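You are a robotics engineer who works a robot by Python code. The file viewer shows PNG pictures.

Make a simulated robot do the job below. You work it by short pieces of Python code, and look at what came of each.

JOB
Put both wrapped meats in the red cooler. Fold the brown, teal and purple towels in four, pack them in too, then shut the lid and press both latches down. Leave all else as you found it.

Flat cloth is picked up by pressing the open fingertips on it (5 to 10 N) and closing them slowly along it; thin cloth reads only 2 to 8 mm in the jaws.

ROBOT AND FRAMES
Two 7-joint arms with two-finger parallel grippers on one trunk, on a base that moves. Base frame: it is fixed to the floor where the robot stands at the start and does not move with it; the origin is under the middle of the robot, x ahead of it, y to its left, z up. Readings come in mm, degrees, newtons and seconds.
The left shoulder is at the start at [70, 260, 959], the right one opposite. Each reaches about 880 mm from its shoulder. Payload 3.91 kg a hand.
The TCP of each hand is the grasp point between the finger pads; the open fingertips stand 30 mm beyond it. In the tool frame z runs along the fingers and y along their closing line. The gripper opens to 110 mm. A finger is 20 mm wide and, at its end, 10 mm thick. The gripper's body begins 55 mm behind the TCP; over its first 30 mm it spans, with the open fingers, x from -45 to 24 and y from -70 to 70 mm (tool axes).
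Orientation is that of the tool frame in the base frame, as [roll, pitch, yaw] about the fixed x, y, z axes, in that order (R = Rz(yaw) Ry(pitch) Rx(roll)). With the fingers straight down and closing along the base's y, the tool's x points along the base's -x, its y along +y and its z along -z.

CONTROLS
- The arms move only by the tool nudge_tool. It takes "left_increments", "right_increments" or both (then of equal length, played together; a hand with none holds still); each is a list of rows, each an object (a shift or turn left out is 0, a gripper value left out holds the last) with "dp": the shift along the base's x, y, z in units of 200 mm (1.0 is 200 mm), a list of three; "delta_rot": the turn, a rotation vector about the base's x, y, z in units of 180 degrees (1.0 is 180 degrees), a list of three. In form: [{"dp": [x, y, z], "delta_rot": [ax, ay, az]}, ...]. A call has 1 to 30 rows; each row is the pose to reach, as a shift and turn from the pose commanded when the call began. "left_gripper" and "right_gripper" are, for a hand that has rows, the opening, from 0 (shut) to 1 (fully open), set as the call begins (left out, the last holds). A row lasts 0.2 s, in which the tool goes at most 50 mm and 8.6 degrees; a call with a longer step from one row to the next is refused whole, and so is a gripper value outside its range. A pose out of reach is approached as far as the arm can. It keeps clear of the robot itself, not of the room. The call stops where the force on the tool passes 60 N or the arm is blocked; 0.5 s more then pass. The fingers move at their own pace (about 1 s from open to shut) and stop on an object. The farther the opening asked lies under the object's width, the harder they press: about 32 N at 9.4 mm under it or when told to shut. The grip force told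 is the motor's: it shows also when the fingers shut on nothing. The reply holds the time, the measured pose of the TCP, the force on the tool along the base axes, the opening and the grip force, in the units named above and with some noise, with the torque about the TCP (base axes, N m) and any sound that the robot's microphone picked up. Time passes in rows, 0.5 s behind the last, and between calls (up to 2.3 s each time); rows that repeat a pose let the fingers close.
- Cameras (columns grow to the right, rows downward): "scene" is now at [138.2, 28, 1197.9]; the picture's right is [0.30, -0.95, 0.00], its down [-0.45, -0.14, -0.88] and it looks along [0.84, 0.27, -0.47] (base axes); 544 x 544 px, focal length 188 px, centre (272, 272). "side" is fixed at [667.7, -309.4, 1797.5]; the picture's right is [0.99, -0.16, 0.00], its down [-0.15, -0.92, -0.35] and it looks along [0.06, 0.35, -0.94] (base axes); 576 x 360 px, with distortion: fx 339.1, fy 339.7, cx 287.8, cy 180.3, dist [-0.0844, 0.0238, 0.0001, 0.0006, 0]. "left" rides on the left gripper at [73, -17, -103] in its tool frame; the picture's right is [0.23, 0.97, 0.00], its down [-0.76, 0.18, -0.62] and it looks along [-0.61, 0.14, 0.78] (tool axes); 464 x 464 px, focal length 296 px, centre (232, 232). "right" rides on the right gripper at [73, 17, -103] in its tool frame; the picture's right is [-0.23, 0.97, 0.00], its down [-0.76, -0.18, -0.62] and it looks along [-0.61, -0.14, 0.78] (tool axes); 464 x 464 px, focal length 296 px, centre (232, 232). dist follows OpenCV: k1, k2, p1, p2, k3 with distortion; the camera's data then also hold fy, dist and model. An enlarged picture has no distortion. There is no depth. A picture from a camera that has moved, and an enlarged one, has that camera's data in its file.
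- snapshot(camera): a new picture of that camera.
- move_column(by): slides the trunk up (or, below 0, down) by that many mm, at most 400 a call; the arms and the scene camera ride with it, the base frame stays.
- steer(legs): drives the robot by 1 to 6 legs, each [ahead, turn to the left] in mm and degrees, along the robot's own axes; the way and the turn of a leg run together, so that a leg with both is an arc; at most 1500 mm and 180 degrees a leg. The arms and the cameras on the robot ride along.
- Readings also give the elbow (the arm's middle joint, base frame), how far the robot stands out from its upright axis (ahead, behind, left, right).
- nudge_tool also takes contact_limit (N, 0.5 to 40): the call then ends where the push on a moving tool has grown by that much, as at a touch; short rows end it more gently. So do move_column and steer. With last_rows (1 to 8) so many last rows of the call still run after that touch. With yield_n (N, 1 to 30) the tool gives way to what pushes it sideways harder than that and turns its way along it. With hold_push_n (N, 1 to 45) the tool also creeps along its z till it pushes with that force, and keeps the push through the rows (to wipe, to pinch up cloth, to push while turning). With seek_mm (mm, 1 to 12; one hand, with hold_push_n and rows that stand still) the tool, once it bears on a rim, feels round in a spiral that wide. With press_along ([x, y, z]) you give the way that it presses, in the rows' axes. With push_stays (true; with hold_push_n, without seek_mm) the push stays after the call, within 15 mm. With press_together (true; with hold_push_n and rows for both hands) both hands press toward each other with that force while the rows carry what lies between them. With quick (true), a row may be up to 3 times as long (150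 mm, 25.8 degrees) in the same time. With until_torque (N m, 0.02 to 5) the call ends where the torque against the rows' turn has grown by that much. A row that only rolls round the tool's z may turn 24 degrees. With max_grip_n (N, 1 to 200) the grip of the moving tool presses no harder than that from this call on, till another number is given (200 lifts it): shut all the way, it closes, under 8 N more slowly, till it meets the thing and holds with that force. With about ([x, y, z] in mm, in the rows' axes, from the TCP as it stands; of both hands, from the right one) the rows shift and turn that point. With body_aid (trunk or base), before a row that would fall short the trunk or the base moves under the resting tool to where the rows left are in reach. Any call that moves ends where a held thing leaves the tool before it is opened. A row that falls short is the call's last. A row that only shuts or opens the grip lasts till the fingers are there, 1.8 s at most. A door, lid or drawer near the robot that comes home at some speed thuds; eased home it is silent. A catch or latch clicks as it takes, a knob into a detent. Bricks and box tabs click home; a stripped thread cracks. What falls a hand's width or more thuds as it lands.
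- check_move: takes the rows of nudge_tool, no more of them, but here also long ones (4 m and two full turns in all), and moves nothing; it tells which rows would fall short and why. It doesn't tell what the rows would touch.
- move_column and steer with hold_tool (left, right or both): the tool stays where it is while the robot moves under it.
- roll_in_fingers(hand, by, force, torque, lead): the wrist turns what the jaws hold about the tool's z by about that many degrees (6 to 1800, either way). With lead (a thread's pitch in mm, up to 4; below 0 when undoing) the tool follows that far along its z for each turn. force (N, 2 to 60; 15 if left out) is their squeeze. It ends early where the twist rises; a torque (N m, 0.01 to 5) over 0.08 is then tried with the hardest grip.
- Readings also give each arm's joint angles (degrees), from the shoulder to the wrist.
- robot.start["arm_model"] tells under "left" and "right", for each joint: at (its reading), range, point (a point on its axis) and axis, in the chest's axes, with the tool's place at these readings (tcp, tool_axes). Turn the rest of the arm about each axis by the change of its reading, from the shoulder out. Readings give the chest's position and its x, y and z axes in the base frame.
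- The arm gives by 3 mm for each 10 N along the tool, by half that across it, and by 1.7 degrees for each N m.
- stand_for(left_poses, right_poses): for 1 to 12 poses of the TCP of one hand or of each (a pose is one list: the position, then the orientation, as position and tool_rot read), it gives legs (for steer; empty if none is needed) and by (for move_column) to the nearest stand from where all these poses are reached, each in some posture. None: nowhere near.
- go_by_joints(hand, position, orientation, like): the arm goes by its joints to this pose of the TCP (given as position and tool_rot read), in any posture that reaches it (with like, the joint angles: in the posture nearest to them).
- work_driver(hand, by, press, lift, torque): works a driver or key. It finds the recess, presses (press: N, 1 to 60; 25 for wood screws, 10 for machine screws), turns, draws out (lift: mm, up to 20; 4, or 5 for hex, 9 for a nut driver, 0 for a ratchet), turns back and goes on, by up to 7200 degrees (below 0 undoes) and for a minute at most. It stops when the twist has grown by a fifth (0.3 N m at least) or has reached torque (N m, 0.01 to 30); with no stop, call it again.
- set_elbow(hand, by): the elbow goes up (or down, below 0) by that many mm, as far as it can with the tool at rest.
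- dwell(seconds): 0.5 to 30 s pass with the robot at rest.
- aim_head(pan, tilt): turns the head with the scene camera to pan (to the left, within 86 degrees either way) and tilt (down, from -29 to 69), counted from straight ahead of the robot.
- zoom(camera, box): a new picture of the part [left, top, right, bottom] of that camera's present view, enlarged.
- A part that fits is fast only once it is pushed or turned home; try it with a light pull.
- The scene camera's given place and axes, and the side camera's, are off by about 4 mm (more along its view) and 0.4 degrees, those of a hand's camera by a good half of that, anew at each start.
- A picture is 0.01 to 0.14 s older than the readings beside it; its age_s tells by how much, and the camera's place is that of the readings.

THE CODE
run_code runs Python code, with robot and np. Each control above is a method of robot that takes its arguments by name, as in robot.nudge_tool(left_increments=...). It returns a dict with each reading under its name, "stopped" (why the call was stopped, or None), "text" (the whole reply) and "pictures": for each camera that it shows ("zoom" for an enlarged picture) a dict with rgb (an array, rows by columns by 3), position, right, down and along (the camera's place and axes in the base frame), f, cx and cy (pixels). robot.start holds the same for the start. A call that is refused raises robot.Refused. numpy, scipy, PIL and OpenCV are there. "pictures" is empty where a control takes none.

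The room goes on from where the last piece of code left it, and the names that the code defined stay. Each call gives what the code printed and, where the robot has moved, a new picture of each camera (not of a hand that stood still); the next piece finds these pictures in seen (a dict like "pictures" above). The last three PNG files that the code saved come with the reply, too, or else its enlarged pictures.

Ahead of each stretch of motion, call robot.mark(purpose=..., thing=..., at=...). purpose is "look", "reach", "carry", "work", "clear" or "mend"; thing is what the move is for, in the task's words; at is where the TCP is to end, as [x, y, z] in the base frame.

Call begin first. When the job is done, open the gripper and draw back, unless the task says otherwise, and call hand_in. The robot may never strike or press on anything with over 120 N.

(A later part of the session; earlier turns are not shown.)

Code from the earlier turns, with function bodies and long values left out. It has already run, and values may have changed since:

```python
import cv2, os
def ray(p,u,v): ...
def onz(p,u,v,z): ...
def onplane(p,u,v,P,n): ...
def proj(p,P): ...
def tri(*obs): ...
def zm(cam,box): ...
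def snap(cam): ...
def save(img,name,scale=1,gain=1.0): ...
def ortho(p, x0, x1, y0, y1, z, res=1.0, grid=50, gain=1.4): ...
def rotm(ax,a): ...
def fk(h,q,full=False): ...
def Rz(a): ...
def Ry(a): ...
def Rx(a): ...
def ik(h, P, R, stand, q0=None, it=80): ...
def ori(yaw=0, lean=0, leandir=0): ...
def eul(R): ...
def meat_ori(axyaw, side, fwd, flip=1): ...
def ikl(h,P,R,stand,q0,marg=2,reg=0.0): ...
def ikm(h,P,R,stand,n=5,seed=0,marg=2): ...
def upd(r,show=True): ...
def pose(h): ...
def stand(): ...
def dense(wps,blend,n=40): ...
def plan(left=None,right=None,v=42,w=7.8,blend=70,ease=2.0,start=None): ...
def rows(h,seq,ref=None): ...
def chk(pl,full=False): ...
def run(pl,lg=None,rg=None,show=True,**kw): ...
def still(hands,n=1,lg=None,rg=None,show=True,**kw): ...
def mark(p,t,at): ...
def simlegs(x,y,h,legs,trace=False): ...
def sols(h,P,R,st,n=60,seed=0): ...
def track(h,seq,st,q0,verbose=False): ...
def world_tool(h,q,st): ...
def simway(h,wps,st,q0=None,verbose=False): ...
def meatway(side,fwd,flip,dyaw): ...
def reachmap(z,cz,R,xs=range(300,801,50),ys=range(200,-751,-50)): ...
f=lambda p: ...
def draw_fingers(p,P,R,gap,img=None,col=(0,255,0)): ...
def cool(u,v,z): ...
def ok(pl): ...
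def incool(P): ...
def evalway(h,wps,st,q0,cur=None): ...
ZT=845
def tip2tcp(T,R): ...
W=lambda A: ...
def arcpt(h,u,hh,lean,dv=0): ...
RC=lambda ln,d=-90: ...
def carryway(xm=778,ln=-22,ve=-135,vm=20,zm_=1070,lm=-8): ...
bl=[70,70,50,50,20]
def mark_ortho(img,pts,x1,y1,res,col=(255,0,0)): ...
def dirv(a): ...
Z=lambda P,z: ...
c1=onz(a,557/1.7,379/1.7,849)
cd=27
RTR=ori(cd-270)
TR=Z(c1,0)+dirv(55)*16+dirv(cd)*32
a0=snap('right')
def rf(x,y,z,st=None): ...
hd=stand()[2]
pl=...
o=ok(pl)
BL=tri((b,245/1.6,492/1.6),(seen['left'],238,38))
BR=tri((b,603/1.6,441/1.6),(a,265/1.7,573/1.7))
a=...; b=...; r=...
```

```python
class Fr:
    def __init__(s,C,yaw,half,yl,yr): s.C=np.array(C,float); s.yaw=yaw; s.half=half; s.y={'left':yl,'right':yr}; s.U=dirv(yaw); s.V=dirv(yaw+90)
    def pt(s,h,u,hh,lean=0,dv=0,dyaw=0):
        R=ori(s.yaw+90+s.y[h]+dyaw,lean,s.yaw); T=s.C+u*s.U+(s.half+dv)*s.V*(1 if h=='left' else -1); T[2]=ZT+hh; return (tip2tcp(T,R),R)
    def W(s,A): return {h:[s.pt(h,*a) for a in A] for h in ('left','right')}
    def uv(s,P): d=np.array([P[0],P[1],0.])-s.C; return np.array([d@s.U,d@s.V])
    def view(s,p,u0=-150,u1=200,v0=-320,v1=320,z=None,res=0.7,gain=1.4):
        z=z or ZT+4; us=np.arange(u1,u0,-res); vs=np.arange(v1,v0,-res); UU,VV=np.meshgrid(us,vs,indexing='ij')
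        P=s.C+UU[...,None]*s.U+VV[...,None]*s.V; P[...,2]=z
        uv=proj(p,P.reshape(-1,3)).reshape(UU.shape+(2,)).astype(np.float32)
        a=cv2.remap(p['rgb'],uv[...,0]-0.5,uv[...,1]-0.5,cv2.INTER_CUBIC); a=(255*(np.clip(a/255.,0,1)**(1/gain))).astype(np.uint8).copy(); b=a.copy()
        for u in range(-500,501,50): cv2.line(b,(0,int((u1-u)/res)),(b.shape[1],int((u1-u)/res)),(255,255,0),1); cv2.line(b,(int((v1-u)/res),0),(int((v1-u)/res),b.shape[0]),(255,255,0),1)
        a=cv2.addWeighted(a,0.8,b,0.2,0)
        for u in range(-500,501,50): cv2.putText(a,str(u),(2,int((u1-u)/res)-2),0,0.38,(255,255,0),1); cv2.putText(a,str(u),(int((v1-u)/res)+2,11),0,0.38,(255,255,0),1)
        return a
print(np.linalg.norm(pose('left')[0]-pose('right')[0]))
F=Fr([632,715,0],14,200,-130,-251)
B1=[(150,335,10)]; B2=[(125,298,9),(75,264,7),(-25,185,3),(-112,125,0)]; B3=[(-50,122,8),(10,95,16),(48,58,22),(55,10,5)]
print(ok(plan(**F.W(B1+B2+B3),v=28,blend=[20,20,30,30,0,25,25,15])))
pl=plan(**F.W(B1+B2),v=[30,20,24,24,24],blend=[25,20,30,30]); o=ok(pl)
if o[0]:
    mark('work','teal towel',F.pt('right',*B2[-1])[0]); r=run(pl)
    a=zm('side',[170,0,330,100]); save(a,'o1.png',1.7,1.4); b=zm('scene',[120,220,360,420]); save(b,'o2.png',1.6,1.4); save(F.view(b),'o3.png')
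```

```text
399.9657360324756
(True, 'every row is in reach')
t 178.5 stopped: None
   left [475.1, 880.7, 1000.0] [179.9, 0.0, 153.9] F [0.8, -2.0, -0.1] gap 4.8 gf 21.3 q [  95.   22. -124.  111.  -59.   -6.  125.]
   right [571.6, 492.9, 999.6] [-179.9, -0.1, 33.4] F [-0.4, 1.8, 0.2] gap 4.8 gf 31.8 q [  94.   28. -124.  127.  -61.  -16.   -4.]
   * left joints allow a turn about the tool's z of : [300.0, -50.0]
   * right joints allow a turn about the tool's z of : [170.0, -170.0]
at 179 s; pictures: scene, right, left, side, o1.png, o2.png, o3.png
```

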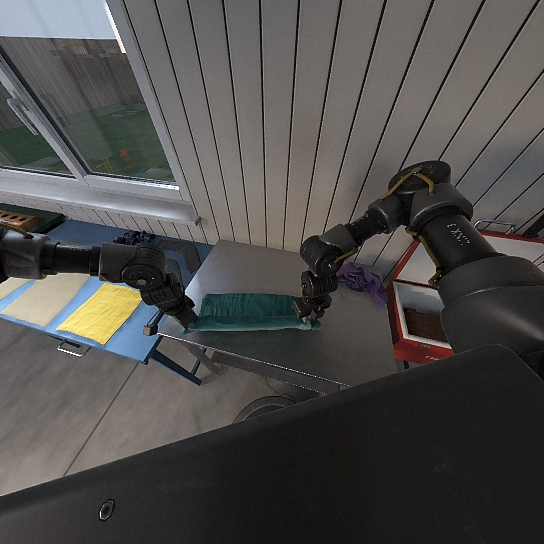

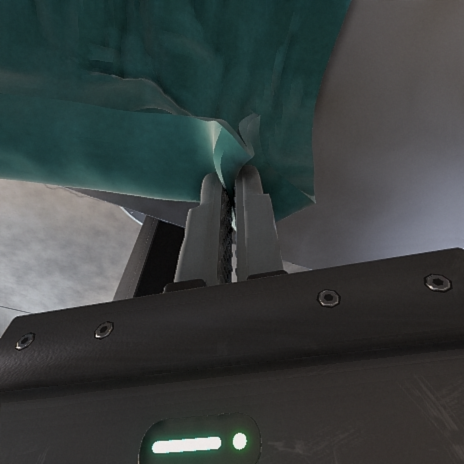

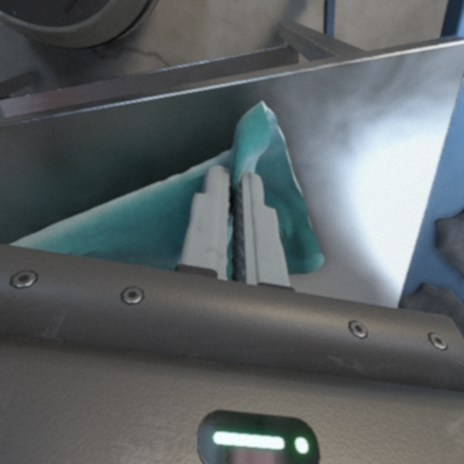

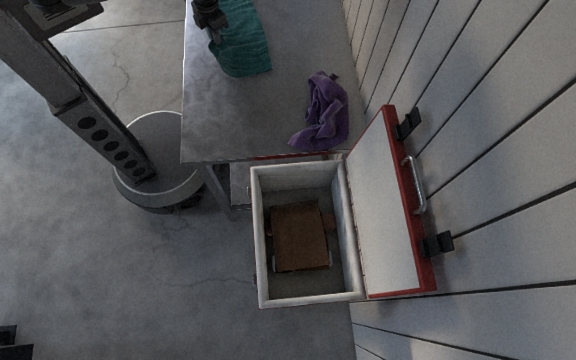

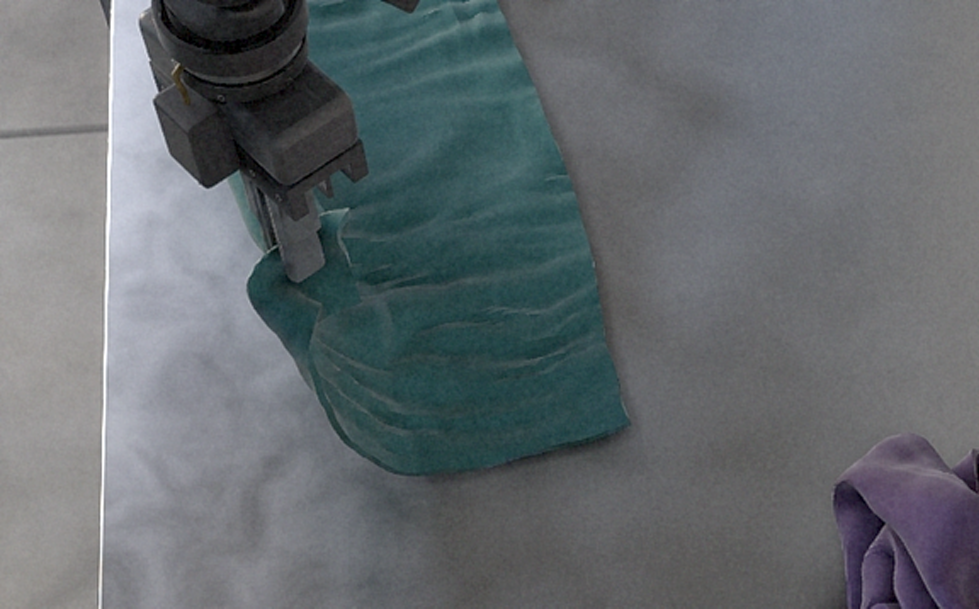

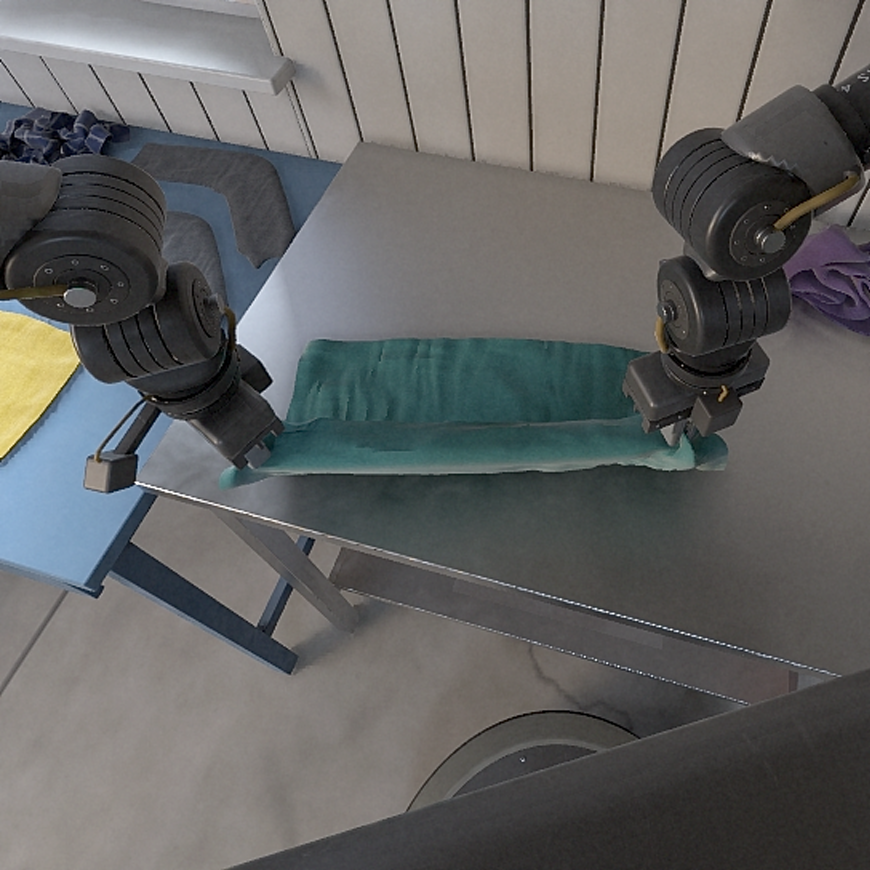

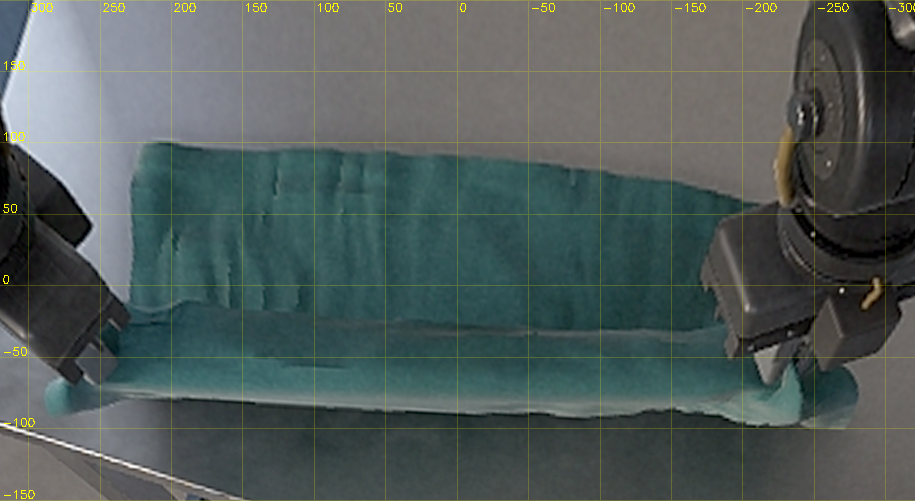

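```python
for u,v in [(630,424),(598,290),(565,165),(500,0),(400,475)]: print(F.uv(onz(a,u/1.7,v/1.7,ZT+4)))
c=zm('scene',[180,280,240,340]); save(c,'o1.png',1.5,1.5); d=zm('left',[220,90,360,290]); save(d,'o2.png',1.6,1.5)
```

```text
[  40.6 -272.5]
[  60.2 -172.2]
[ 77.8 -72.2]
[89.8 74.6]
[ -97.1 -253.8]
at 179 s; pictures: o1.png, o2.png
```

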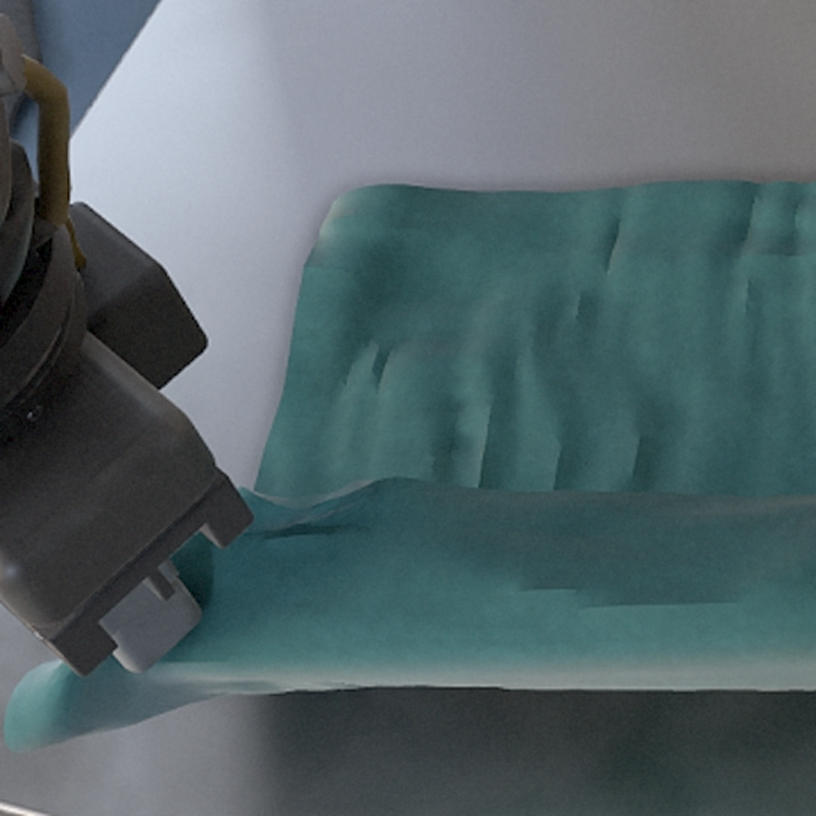

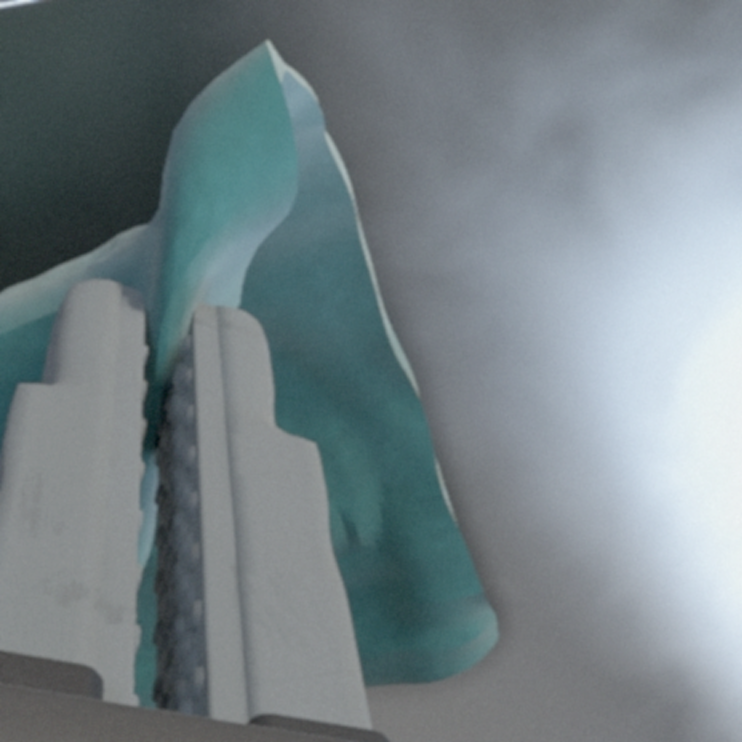

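```python
wl=[F.pt('left',-45,128,8,0,-2),F.pt('left',20,100,15,-1,-4),F.pt('left',58,58,18,-2,-6)]
wr=[F.pt('right',-72,112,8,0,-2),F.pt('right',-30,88,15,-1,-4),F.pt('right',-2,55,18,-1,-6)]
pl=plan(left=wl,right=wr,v=22,blend=25); o=ok(pl); print(o)
if o[0]:
    mark('work','teal towel',F.pt('right',5,10,5)[0]); r=run(pl)
    a=zm('side',[170,0,330,100]); save(a,'o1.png',1.7,1.4); b=zm('scene',[160,240,350,380]); save(b,'o2.png',1.6,1.4); save(F.view(b),'o3.png')
```

```text
(True, 'every row is in reach')
t 181.5 stopped: None
   left [631.7, 918.9, 931.9] [167.1, 12.3, 146.8] F [0.1, -2.9, -0.1] gap 4.8 gf 20.8 q [  84.   15. -123.   78.  -45.  -13.   97.]
   right [669.6, 519.7, 929.1] [175.9, -17.2, 27.3] F [-0.7, 2.8, 0.4] gap 4.8 gf 32.3 q [  83.   27. -124.  109.  -56.  -35.  -14.]
   * left joints allow a turn about the tool's z of : [280.0, -280.0]
   * right joints allow a turn about the tool's z of : [190.0, -160.0]
at 182 s; pictures: scene, right, left, side, o1.png, o2.png, o3.png
```

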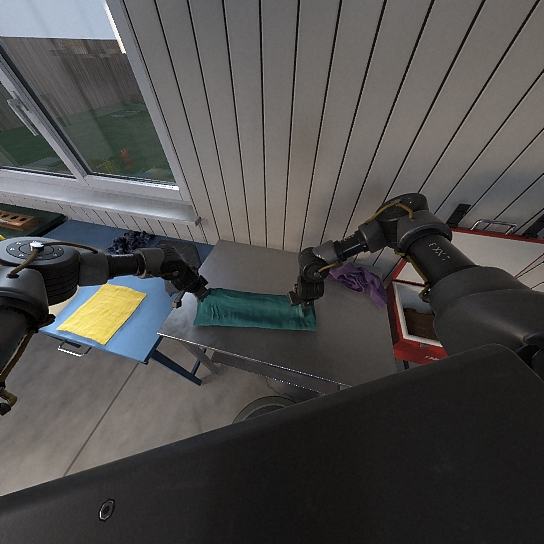

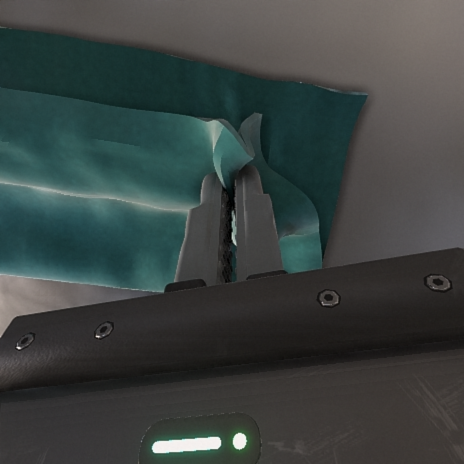

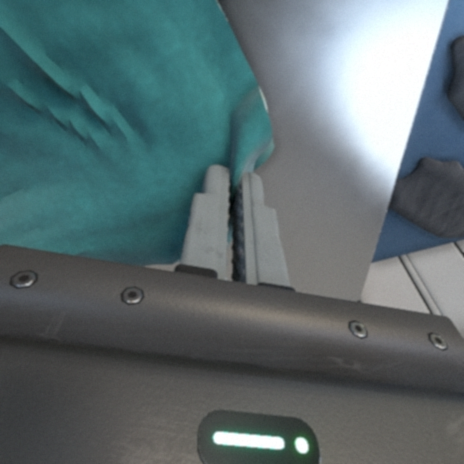

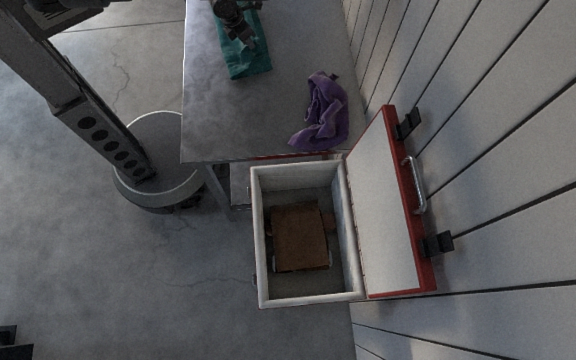

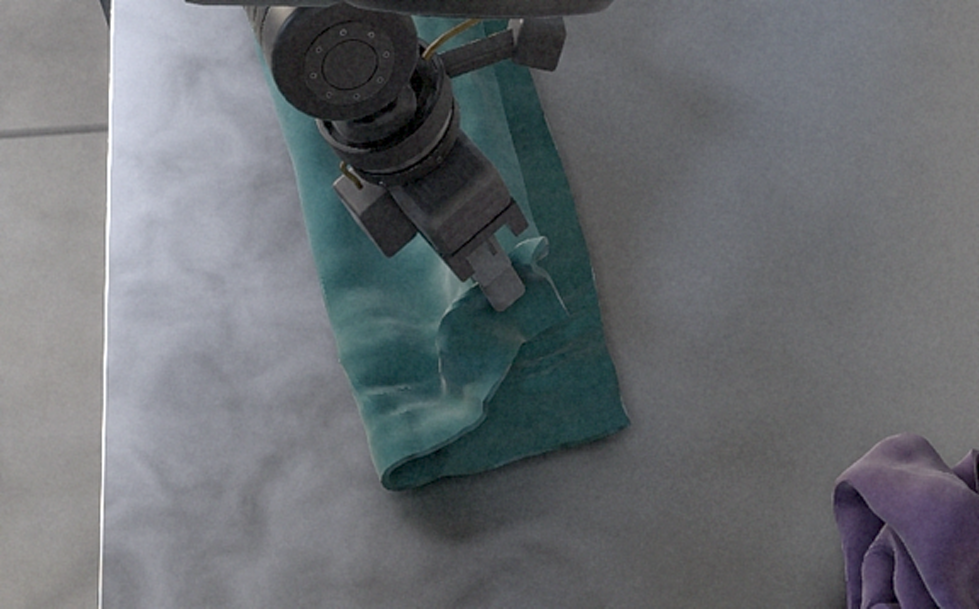

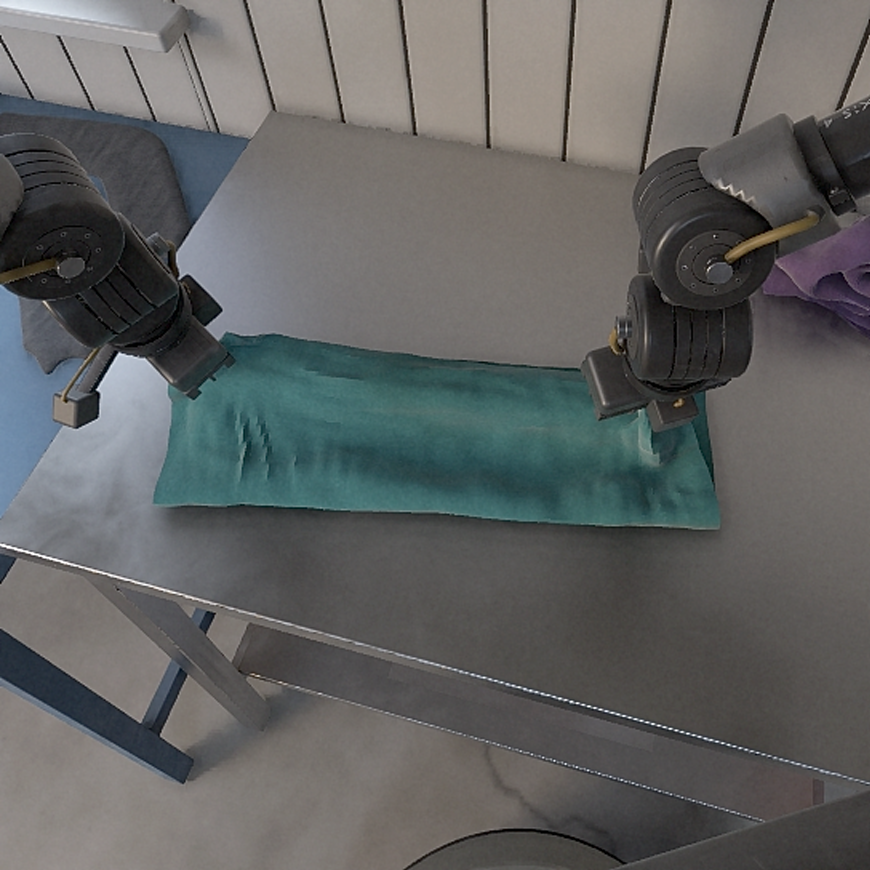

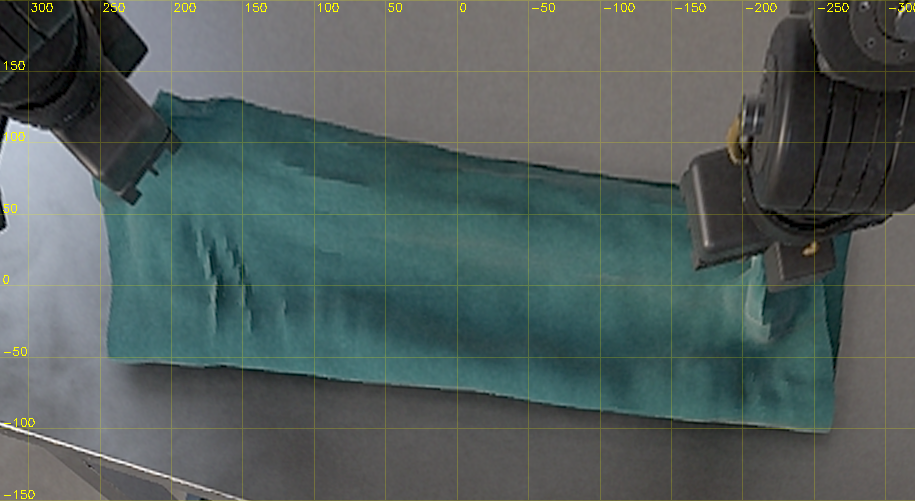

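```python
eL=F.pt('left',66,9,3,-2,-6); eR=F.pt('right',17,9,3,-1,-6)
r=run(plan(left=[F.pt('left',70,34,14,-2,-6),eL],right=[F.pt('right',16,33,14,-1,-6),eR],v=15,blend=12))
def payout(h,e,out,d,up=68):
    P,R=e; y=R[:,1].copy(); y[2]=0; y/=np.linalg.norm(y); y*=np.sign(y@out)
    return [(P+y*d*f+[0,0,z],R) for f,z in [(0.4,0),(0.8,0),(1,0),(1,1),(1,16),(1,42),(1,up-8)]]
mark('clear','teal towel',eR[0]+[0,0,60])
r=run(dict(left=payout('left',eL,F.V+F.U,17),right=payout('right',eR,-F.V,23)),lg=42,rg=54)
a=zm('side',[170,0,330,100]); save(a,'o1.png',1.7,1.4); b=zm('scene',[160,240,350,380]); save(F.view(b),'o3.png')
```

```text
t 183.6 stopped: None
   left [646.4, 922.5, 883.6] [177.6, 2.0, 147.8] F [0.5, -1.8, 1.0] gap 4.8 gf 20.8 q [  77.    2. -126.   45.  -51.   12.   86.]
   right [695.1, 525.7, 883.5] [179.4, -3.1, 27.2] F [-0.3, 2.2, 0.7] gap 4.8 gf 32.1 q [  79.   25. -122.   88.  -52.  -12.  -30.]
   * left joints allow a turn about the tool's z of : [270.0, -270.0]
   * right joints allow a turn about the tool's z of : [220.0, -150.0]
t 185.5 stopped: None
   left [655.2, 938.0, 944.2] [177.9, 2.3, 147.8] F [-0.3, -0.1, -0.2] gap 41.8 gf 0.1 q [  83.    6. -119.   51.  -59.   10.   83.]
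   right [705.7, 504.8, 944.4] [179.0, -3.1, 26.7] F [-0.4, 0.2, 0.4] gap 53.6 gf 0.0 q [  87.   30. -122.   97.  -57.  -10.  -26.]
   * left joints allow a turn about the tool's z of : [270.0, -120.0]
   * right joints allow a turn about the tool's z of : [210.0, -150.0]
at 186 s; pictures: scene, right, left, side, o1.png, o3.png
```

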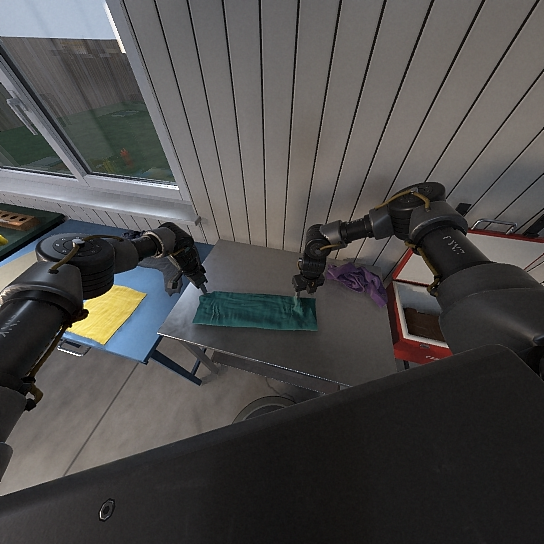

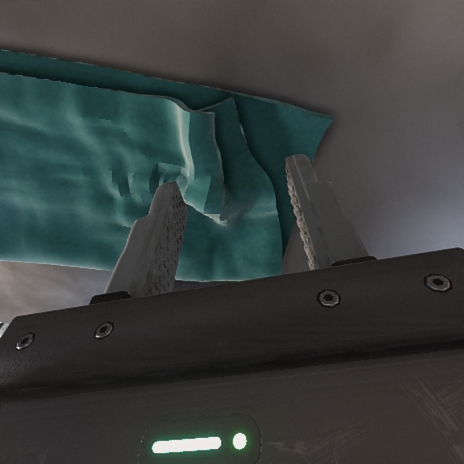

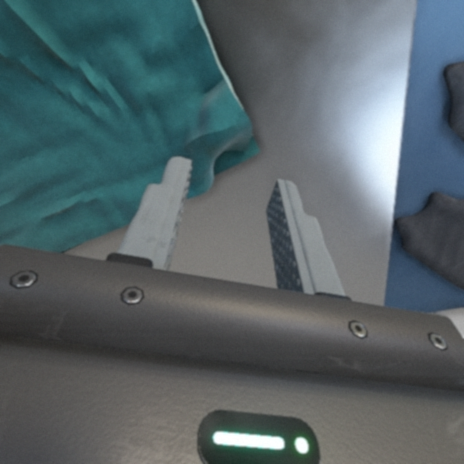

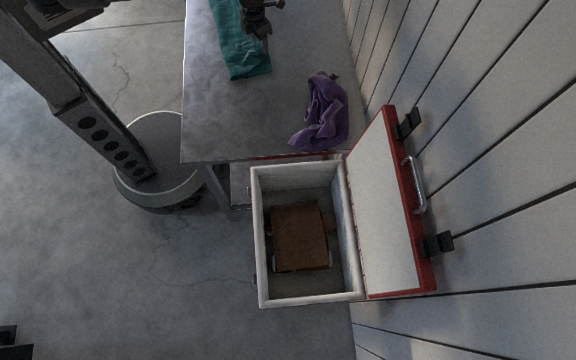

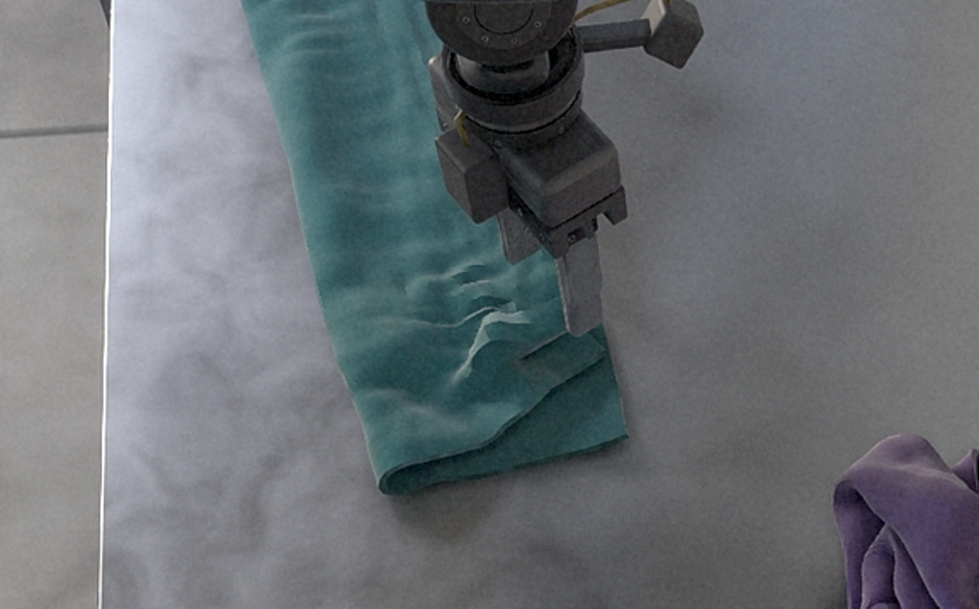

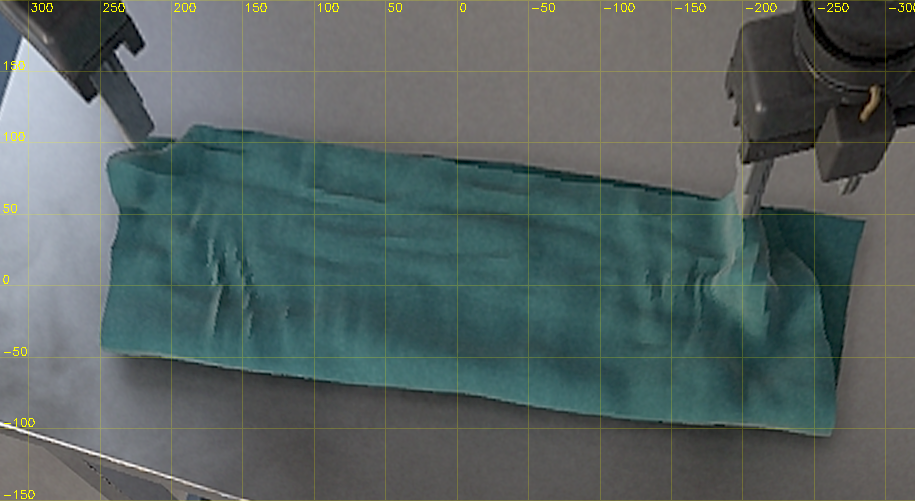

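```python
cR=onz(seen['right'],333,120,848); cL=onz(seen['left'],260,150,852); cL2=onz(seen['left'],195,5,856)
print(F.uv(cR),F.uv(cL),F.uv(cL2),F.uv(onz(a,628/1.7,436/1.7,848)),F.uv(onz(a,385/1.7,492/1.7,852)))
M=F.C+3*F.U-14*F.V; RM=ori(7.4-180); print(M)
pl=plan(right=[(M+[10,-100,965],ori(-163)),(M+[0,0,935],RM)],left=[(pose('left')[0]+[-25,25,40],None),(pose('left')[0]+[-60,50,75],ori(-50))],blend=60); o=ok(pl); print(o)
if o[0]:
    mark('reach','teal towel',Z(M,878)); r=run(pl,rg=80); p=snap('right'); save(draw_fingers(p,M+[0,0,880],RM,80),'o1.png',1.6,1.3)
    b=zm('scene',[160,240,350,380]); save(F.view(b),'o3.png')
```

```text
[  35.7 -288.8] [ 99.1 222.6] [ 11.2 234.3] [  36.5 -279.3] [-109.5 -264. ]
[638.3 702.1   0. ]
(True, 'every row is in reach')
t 187.5 stopped: None
   left [595.4, 988.6, 1019.3] [-179.8, 0.0, 130.0] F [-0.3, 0.0, 0.2] gap 41.8 gf 0.0 q [  94.   19. -120.   72.  -63.   12.   70.]
   right [637.8, 702.1, 934.8] [-179.9, 0.0, 7.3] F [-0.4, 0.0, 0.4] gap 79.6 gf 0.0 q [  81.    2. -114.   73.  -64.   -2.    1.]
   * left joints allow a turn about the tool's z of : [250.0, -110.0]
   * right joints allow a turn about the tool's z of : [180.0, -190.0]
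at 188 s; pictures: scene, right, left, side, o1.png, o3.png
```

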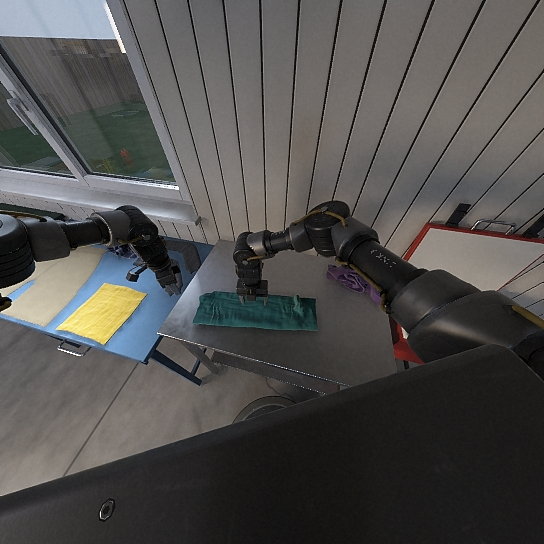

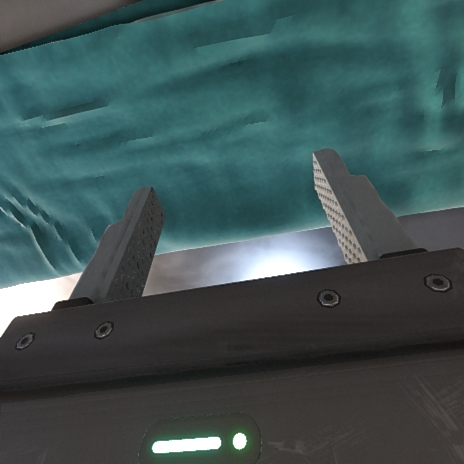

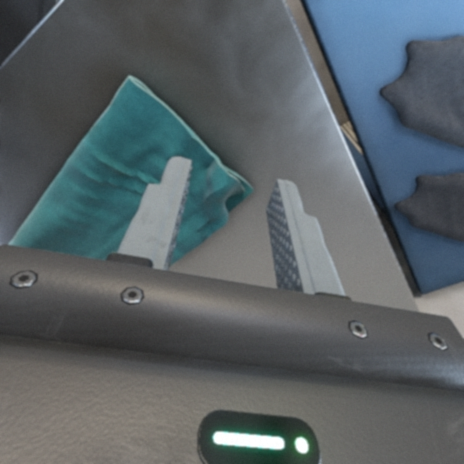

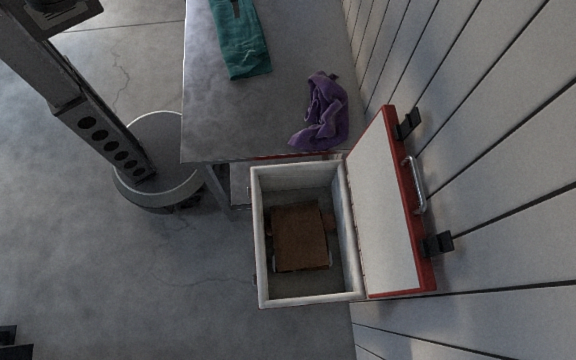

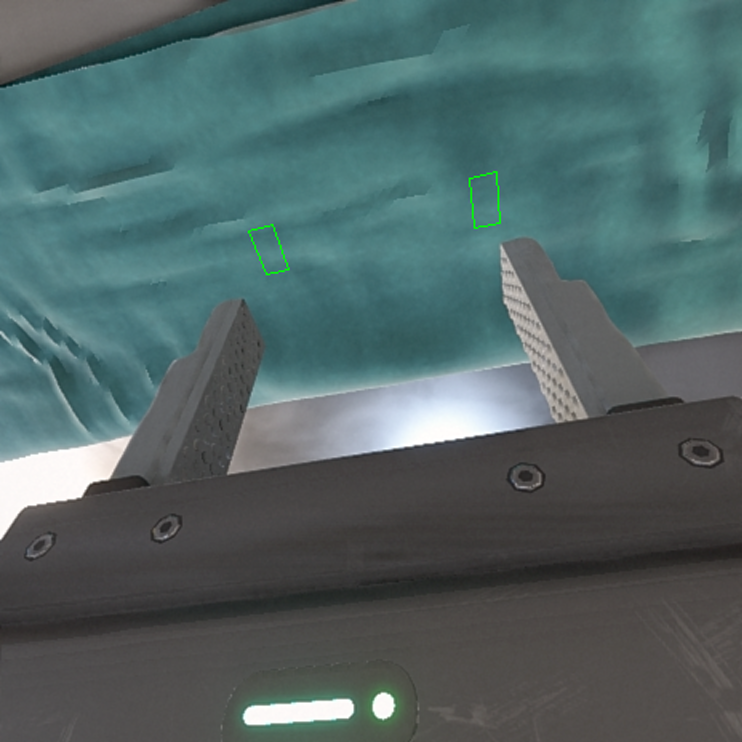

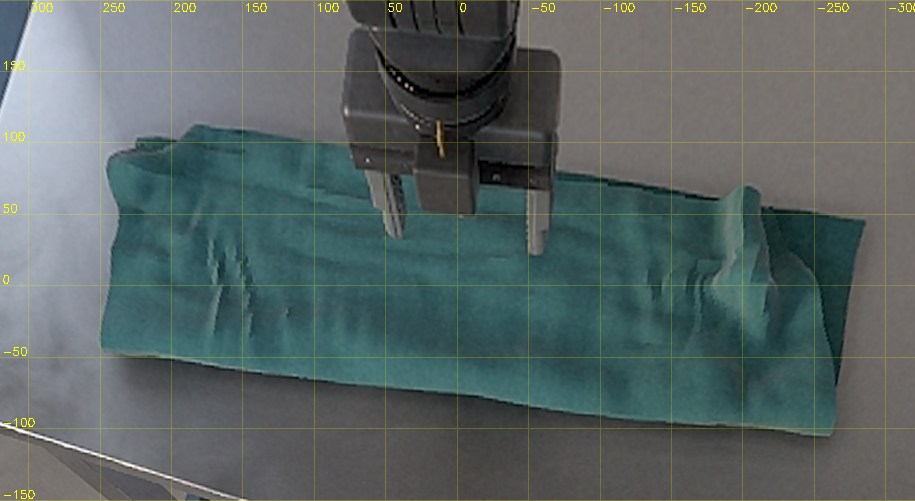

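```python
M=F.C+2*F.U-19*F.V
r=run(plan(right=[(M+[0,0,882],RM)],v=24),show=False)
mark('work','teal towel',M+[0,0,877])
r=still(['right'],6,hold_push_n=9)
if r['right_wrist_force'][2]<6.5: r=still(['right'],3,hold_push_n=9)
r=still(['right'],5,rg=0,hold_push_n=9,max_grip_n=30)
if r['right_finger_gap']>7.5:
    mark('work','teal towel',M+[0,0,1150])
    pl=plan(right=[(M+[0,0,1150],RM)],v=28); o=ok(pl); print(o)
    if o[0]: r=run(pl)
a=zm('side',[170,0,330,100]); save(a,'o1.png',1.6,1.3); b=zm('scene',[170,200,340,370]); save(b,'o2.png',1.6,1.4)
```

```text
t 190.4 stopped: None
   left [594.8, 987.6, 1019.5] [-179.8, 0.0, 130.1] F [-0.3, -0.2, -0.2] gap 41.8 gf 0.1 q [  94.   19. -120.   72.  -63.   12.   70.]
   right [638.5, 697.2, 877.3] [-179.9, -0.1, 7.4] F [-0.7, -1.3, 8.3] gap 79.6 gf 0.0 q [  75.   -0. -117.   65.  -59.   -3.   -4.]
   * left_mean force : [-0.23, -0.21, -0.08]
   * right_mean force : [-0.31, -0.61, 5.07]
   * right joints allow a turn about the tool's z of : [200.0, -180.0]
t 193.2 stopped: None
   left [594.6, 987.7, 1019.8] [-179.8, 0.0, 130.1] F [-0.2, -0.2, -0.1] gap 41.8 gf 0.1 q [  94.   19. -120.   72.  -63.   12.   70.]
   right [638.6, 697.4, 877.2] [-179.8, 0.0, 7.4] F [-0.2, 0.3, 8.6] gap 10.2 gf 31.6 q [  75.   -0. -117.   65.  -59.   -3.   -5.]
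   * left_mean force : [-0.16, -0.16, -0.11]
   * right_mean force : [-0.53, -0.09, 9.06]
   * right joints allow a turn about the tool's z of : [200.0, -180.0]
(True, 'every row is in reach')
t 196.1 stopped: None
   left [595.9, 987.9, 1019.1] [-179.7, -0.1, 130.1] F [-0.2, -0.3, 0.1] gap 41.8 gf 0.0 q [  94.   19. -120.   72.  -63.   12.   70.]
   right [639.0, 696.5, 1146.3] [-179.9, 0.1, 7.5] F [-0.2, 0.1, -0.6] gap 10.0 gf 30.4 q [ 108.    5. -112.   92.  -69.   17.   14.]
   * right joints allow a turn about the tool's z of : [160.0, -200.0]
at 197 s; pictures: scene, right, side, o1.png, o2.png
```

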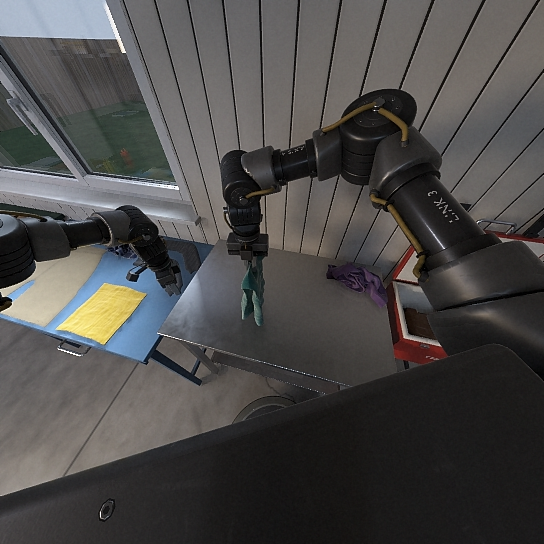

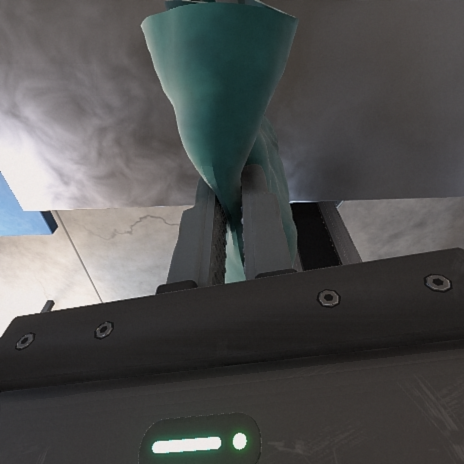

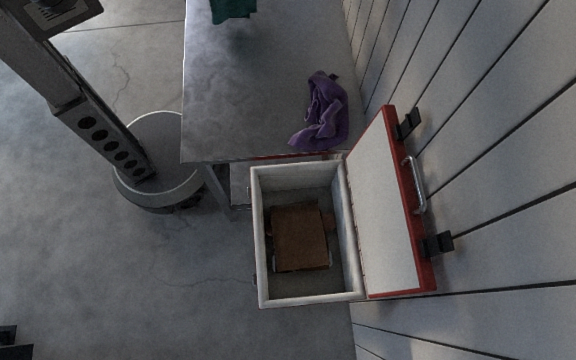

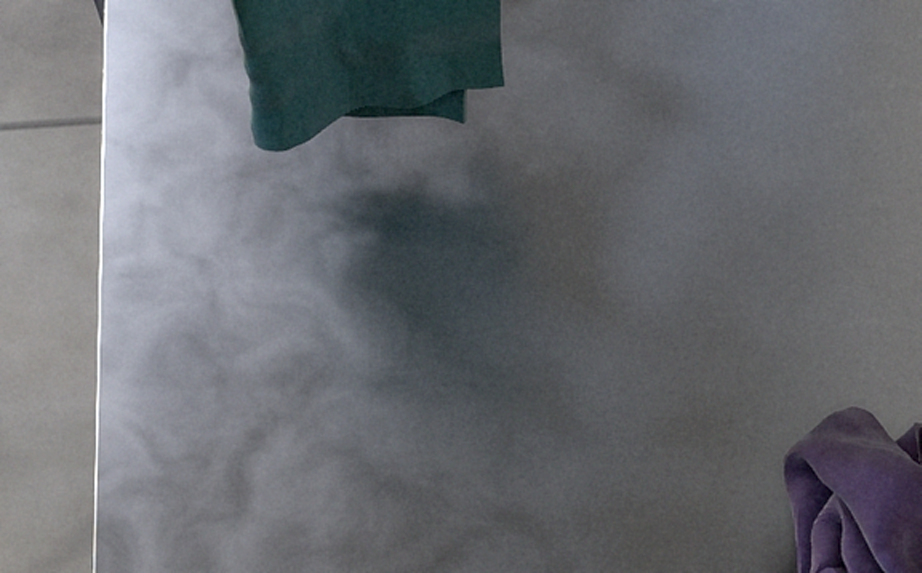

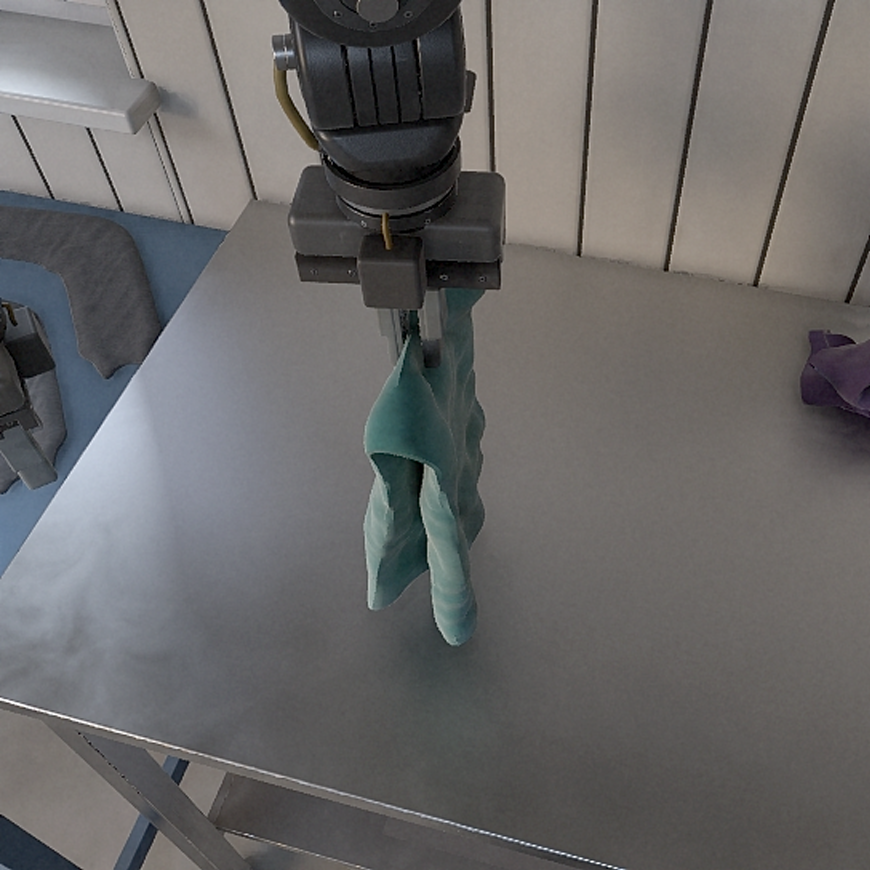

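```python
print(tri((b,458/1.6,643/1.6),(a,272/1.6,150/1.6)))
way=[([725,470,1185],RC(-11)),([755,230,1190],RC(-22)),([780,20,1138],RC(-22)),(cool(6,0,1052),RC(0)),(cool(-8,-130,1030),RC(24,-65)),(cool(-8,-133,985),RC(24,-65))]
LAY=[(cool(-10,-85,978),RC(18,-70)),(cool(-10,-38,955),RC(14,-80)),(cool(-10,20,906),RC(8)),(cool(-10,60,856),RC(5)),(cool(-10,78,822),RC(4))]
o=ok(plan(right=way+LAY,blend=bl+[0,30,30,20,15])); print(o)
if o[0]:
    mark('carry','teal towel',LAY[-1][0]); r=run(plan(right=way,v=[46,46,44,36,32,22],blend=bl))
    sd=zm('side',[235,150,380,320]); save(sd,'o1.png',1.7,1.5); b=zm('scene',[380,240,544,380]); save(b,'o2.png',1.4,1.4)
```

```text
(array([558.4, 666.5, 877.3]), [1.2, 1.2])
(True, 'every row is in reach')
t 204.7 stopped: None
   left [595.4, 987.4, 1019.5] [-179.8, -0.1, 130.1] F [-0.2, -0.4, 0.0] gap 41.8 gf 0.1 q [  94.   19. -120.   72.  -63.   12.   70.]
   right [730.2, -242.7, 985.1] [158.7, -10.9, -1.4] F [-0.7, 0.9, -0.5] gap 9.6 gf 29.0 q [  69.   82. -128.   38.  -32.   18.  -81.]
   * right joints allow a turn about the tool's z of : [310.0, -90.0]
at 205 s; pictures: scene, right, side, o1.png, o2.png
```

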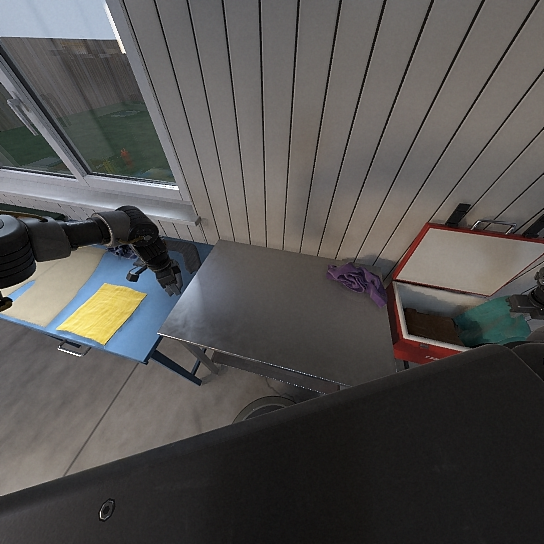

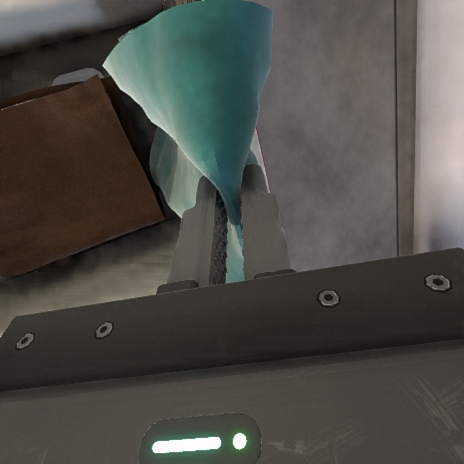

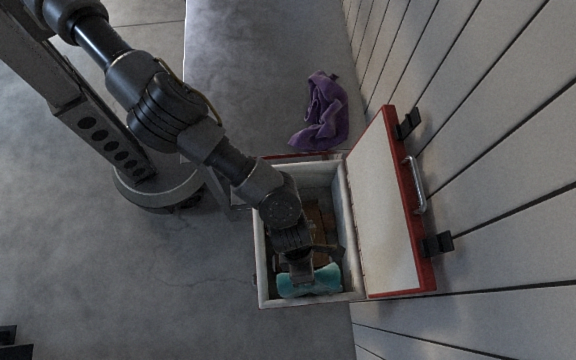

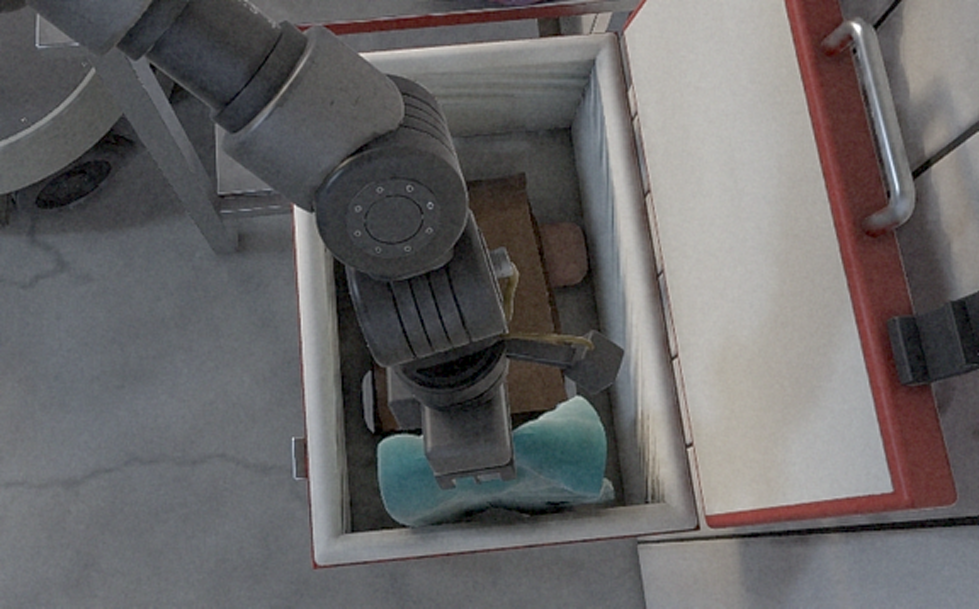

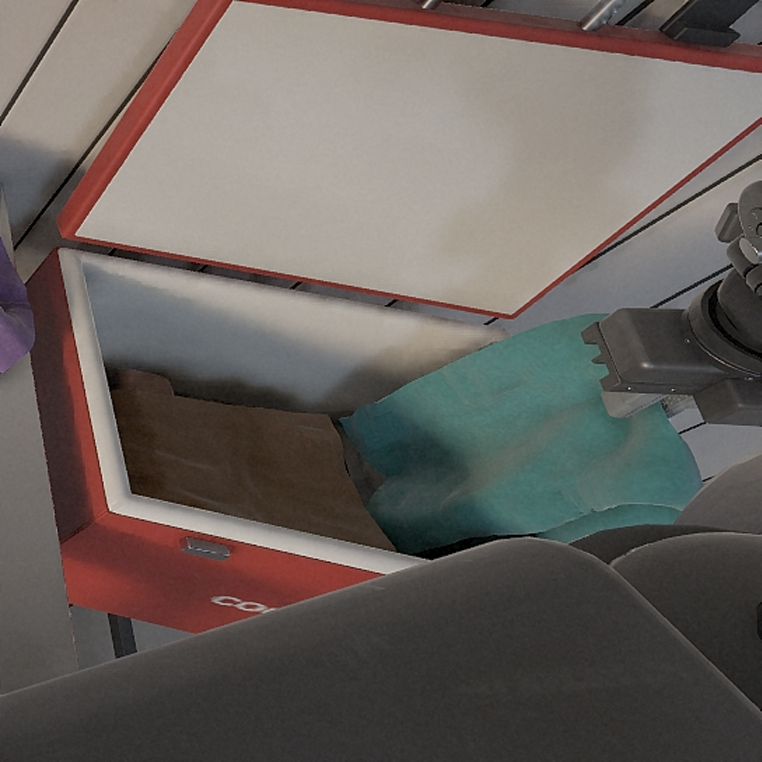

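```python
r=run(plan(right=LAY,v=22,blend=30))
sd=zm('side',[235,150,380,320]); save(sd,'o1.png',1.7,1.6); b=zm('scene',[380,250,510,380]); save(b,'o2.png',1.4,1.5)
```

```text
t 209.6 stopped: None
   left [595.7, 987.7, 1019.2] [-179.8, -0.1, 130.1] F [-0.2, -0.3, 0.0] gap 41.8 gf 0.2 q [  94.   19. -120.   72.  -63.   12.   70.]
   right [741.8, -31.2, 821.2] [175.5, -0.5, -3.9] F [-0.4, -0.3, 0.1] gap 9.4 gf 28.1 q [  52.   64. -118.   42.  -31.   23.  -63.]
   * right joints allow a turn about the tool's z of : [300.0, -120.0]
at 210 s; pictures: scene, right, side, o1.png, o2.png
```

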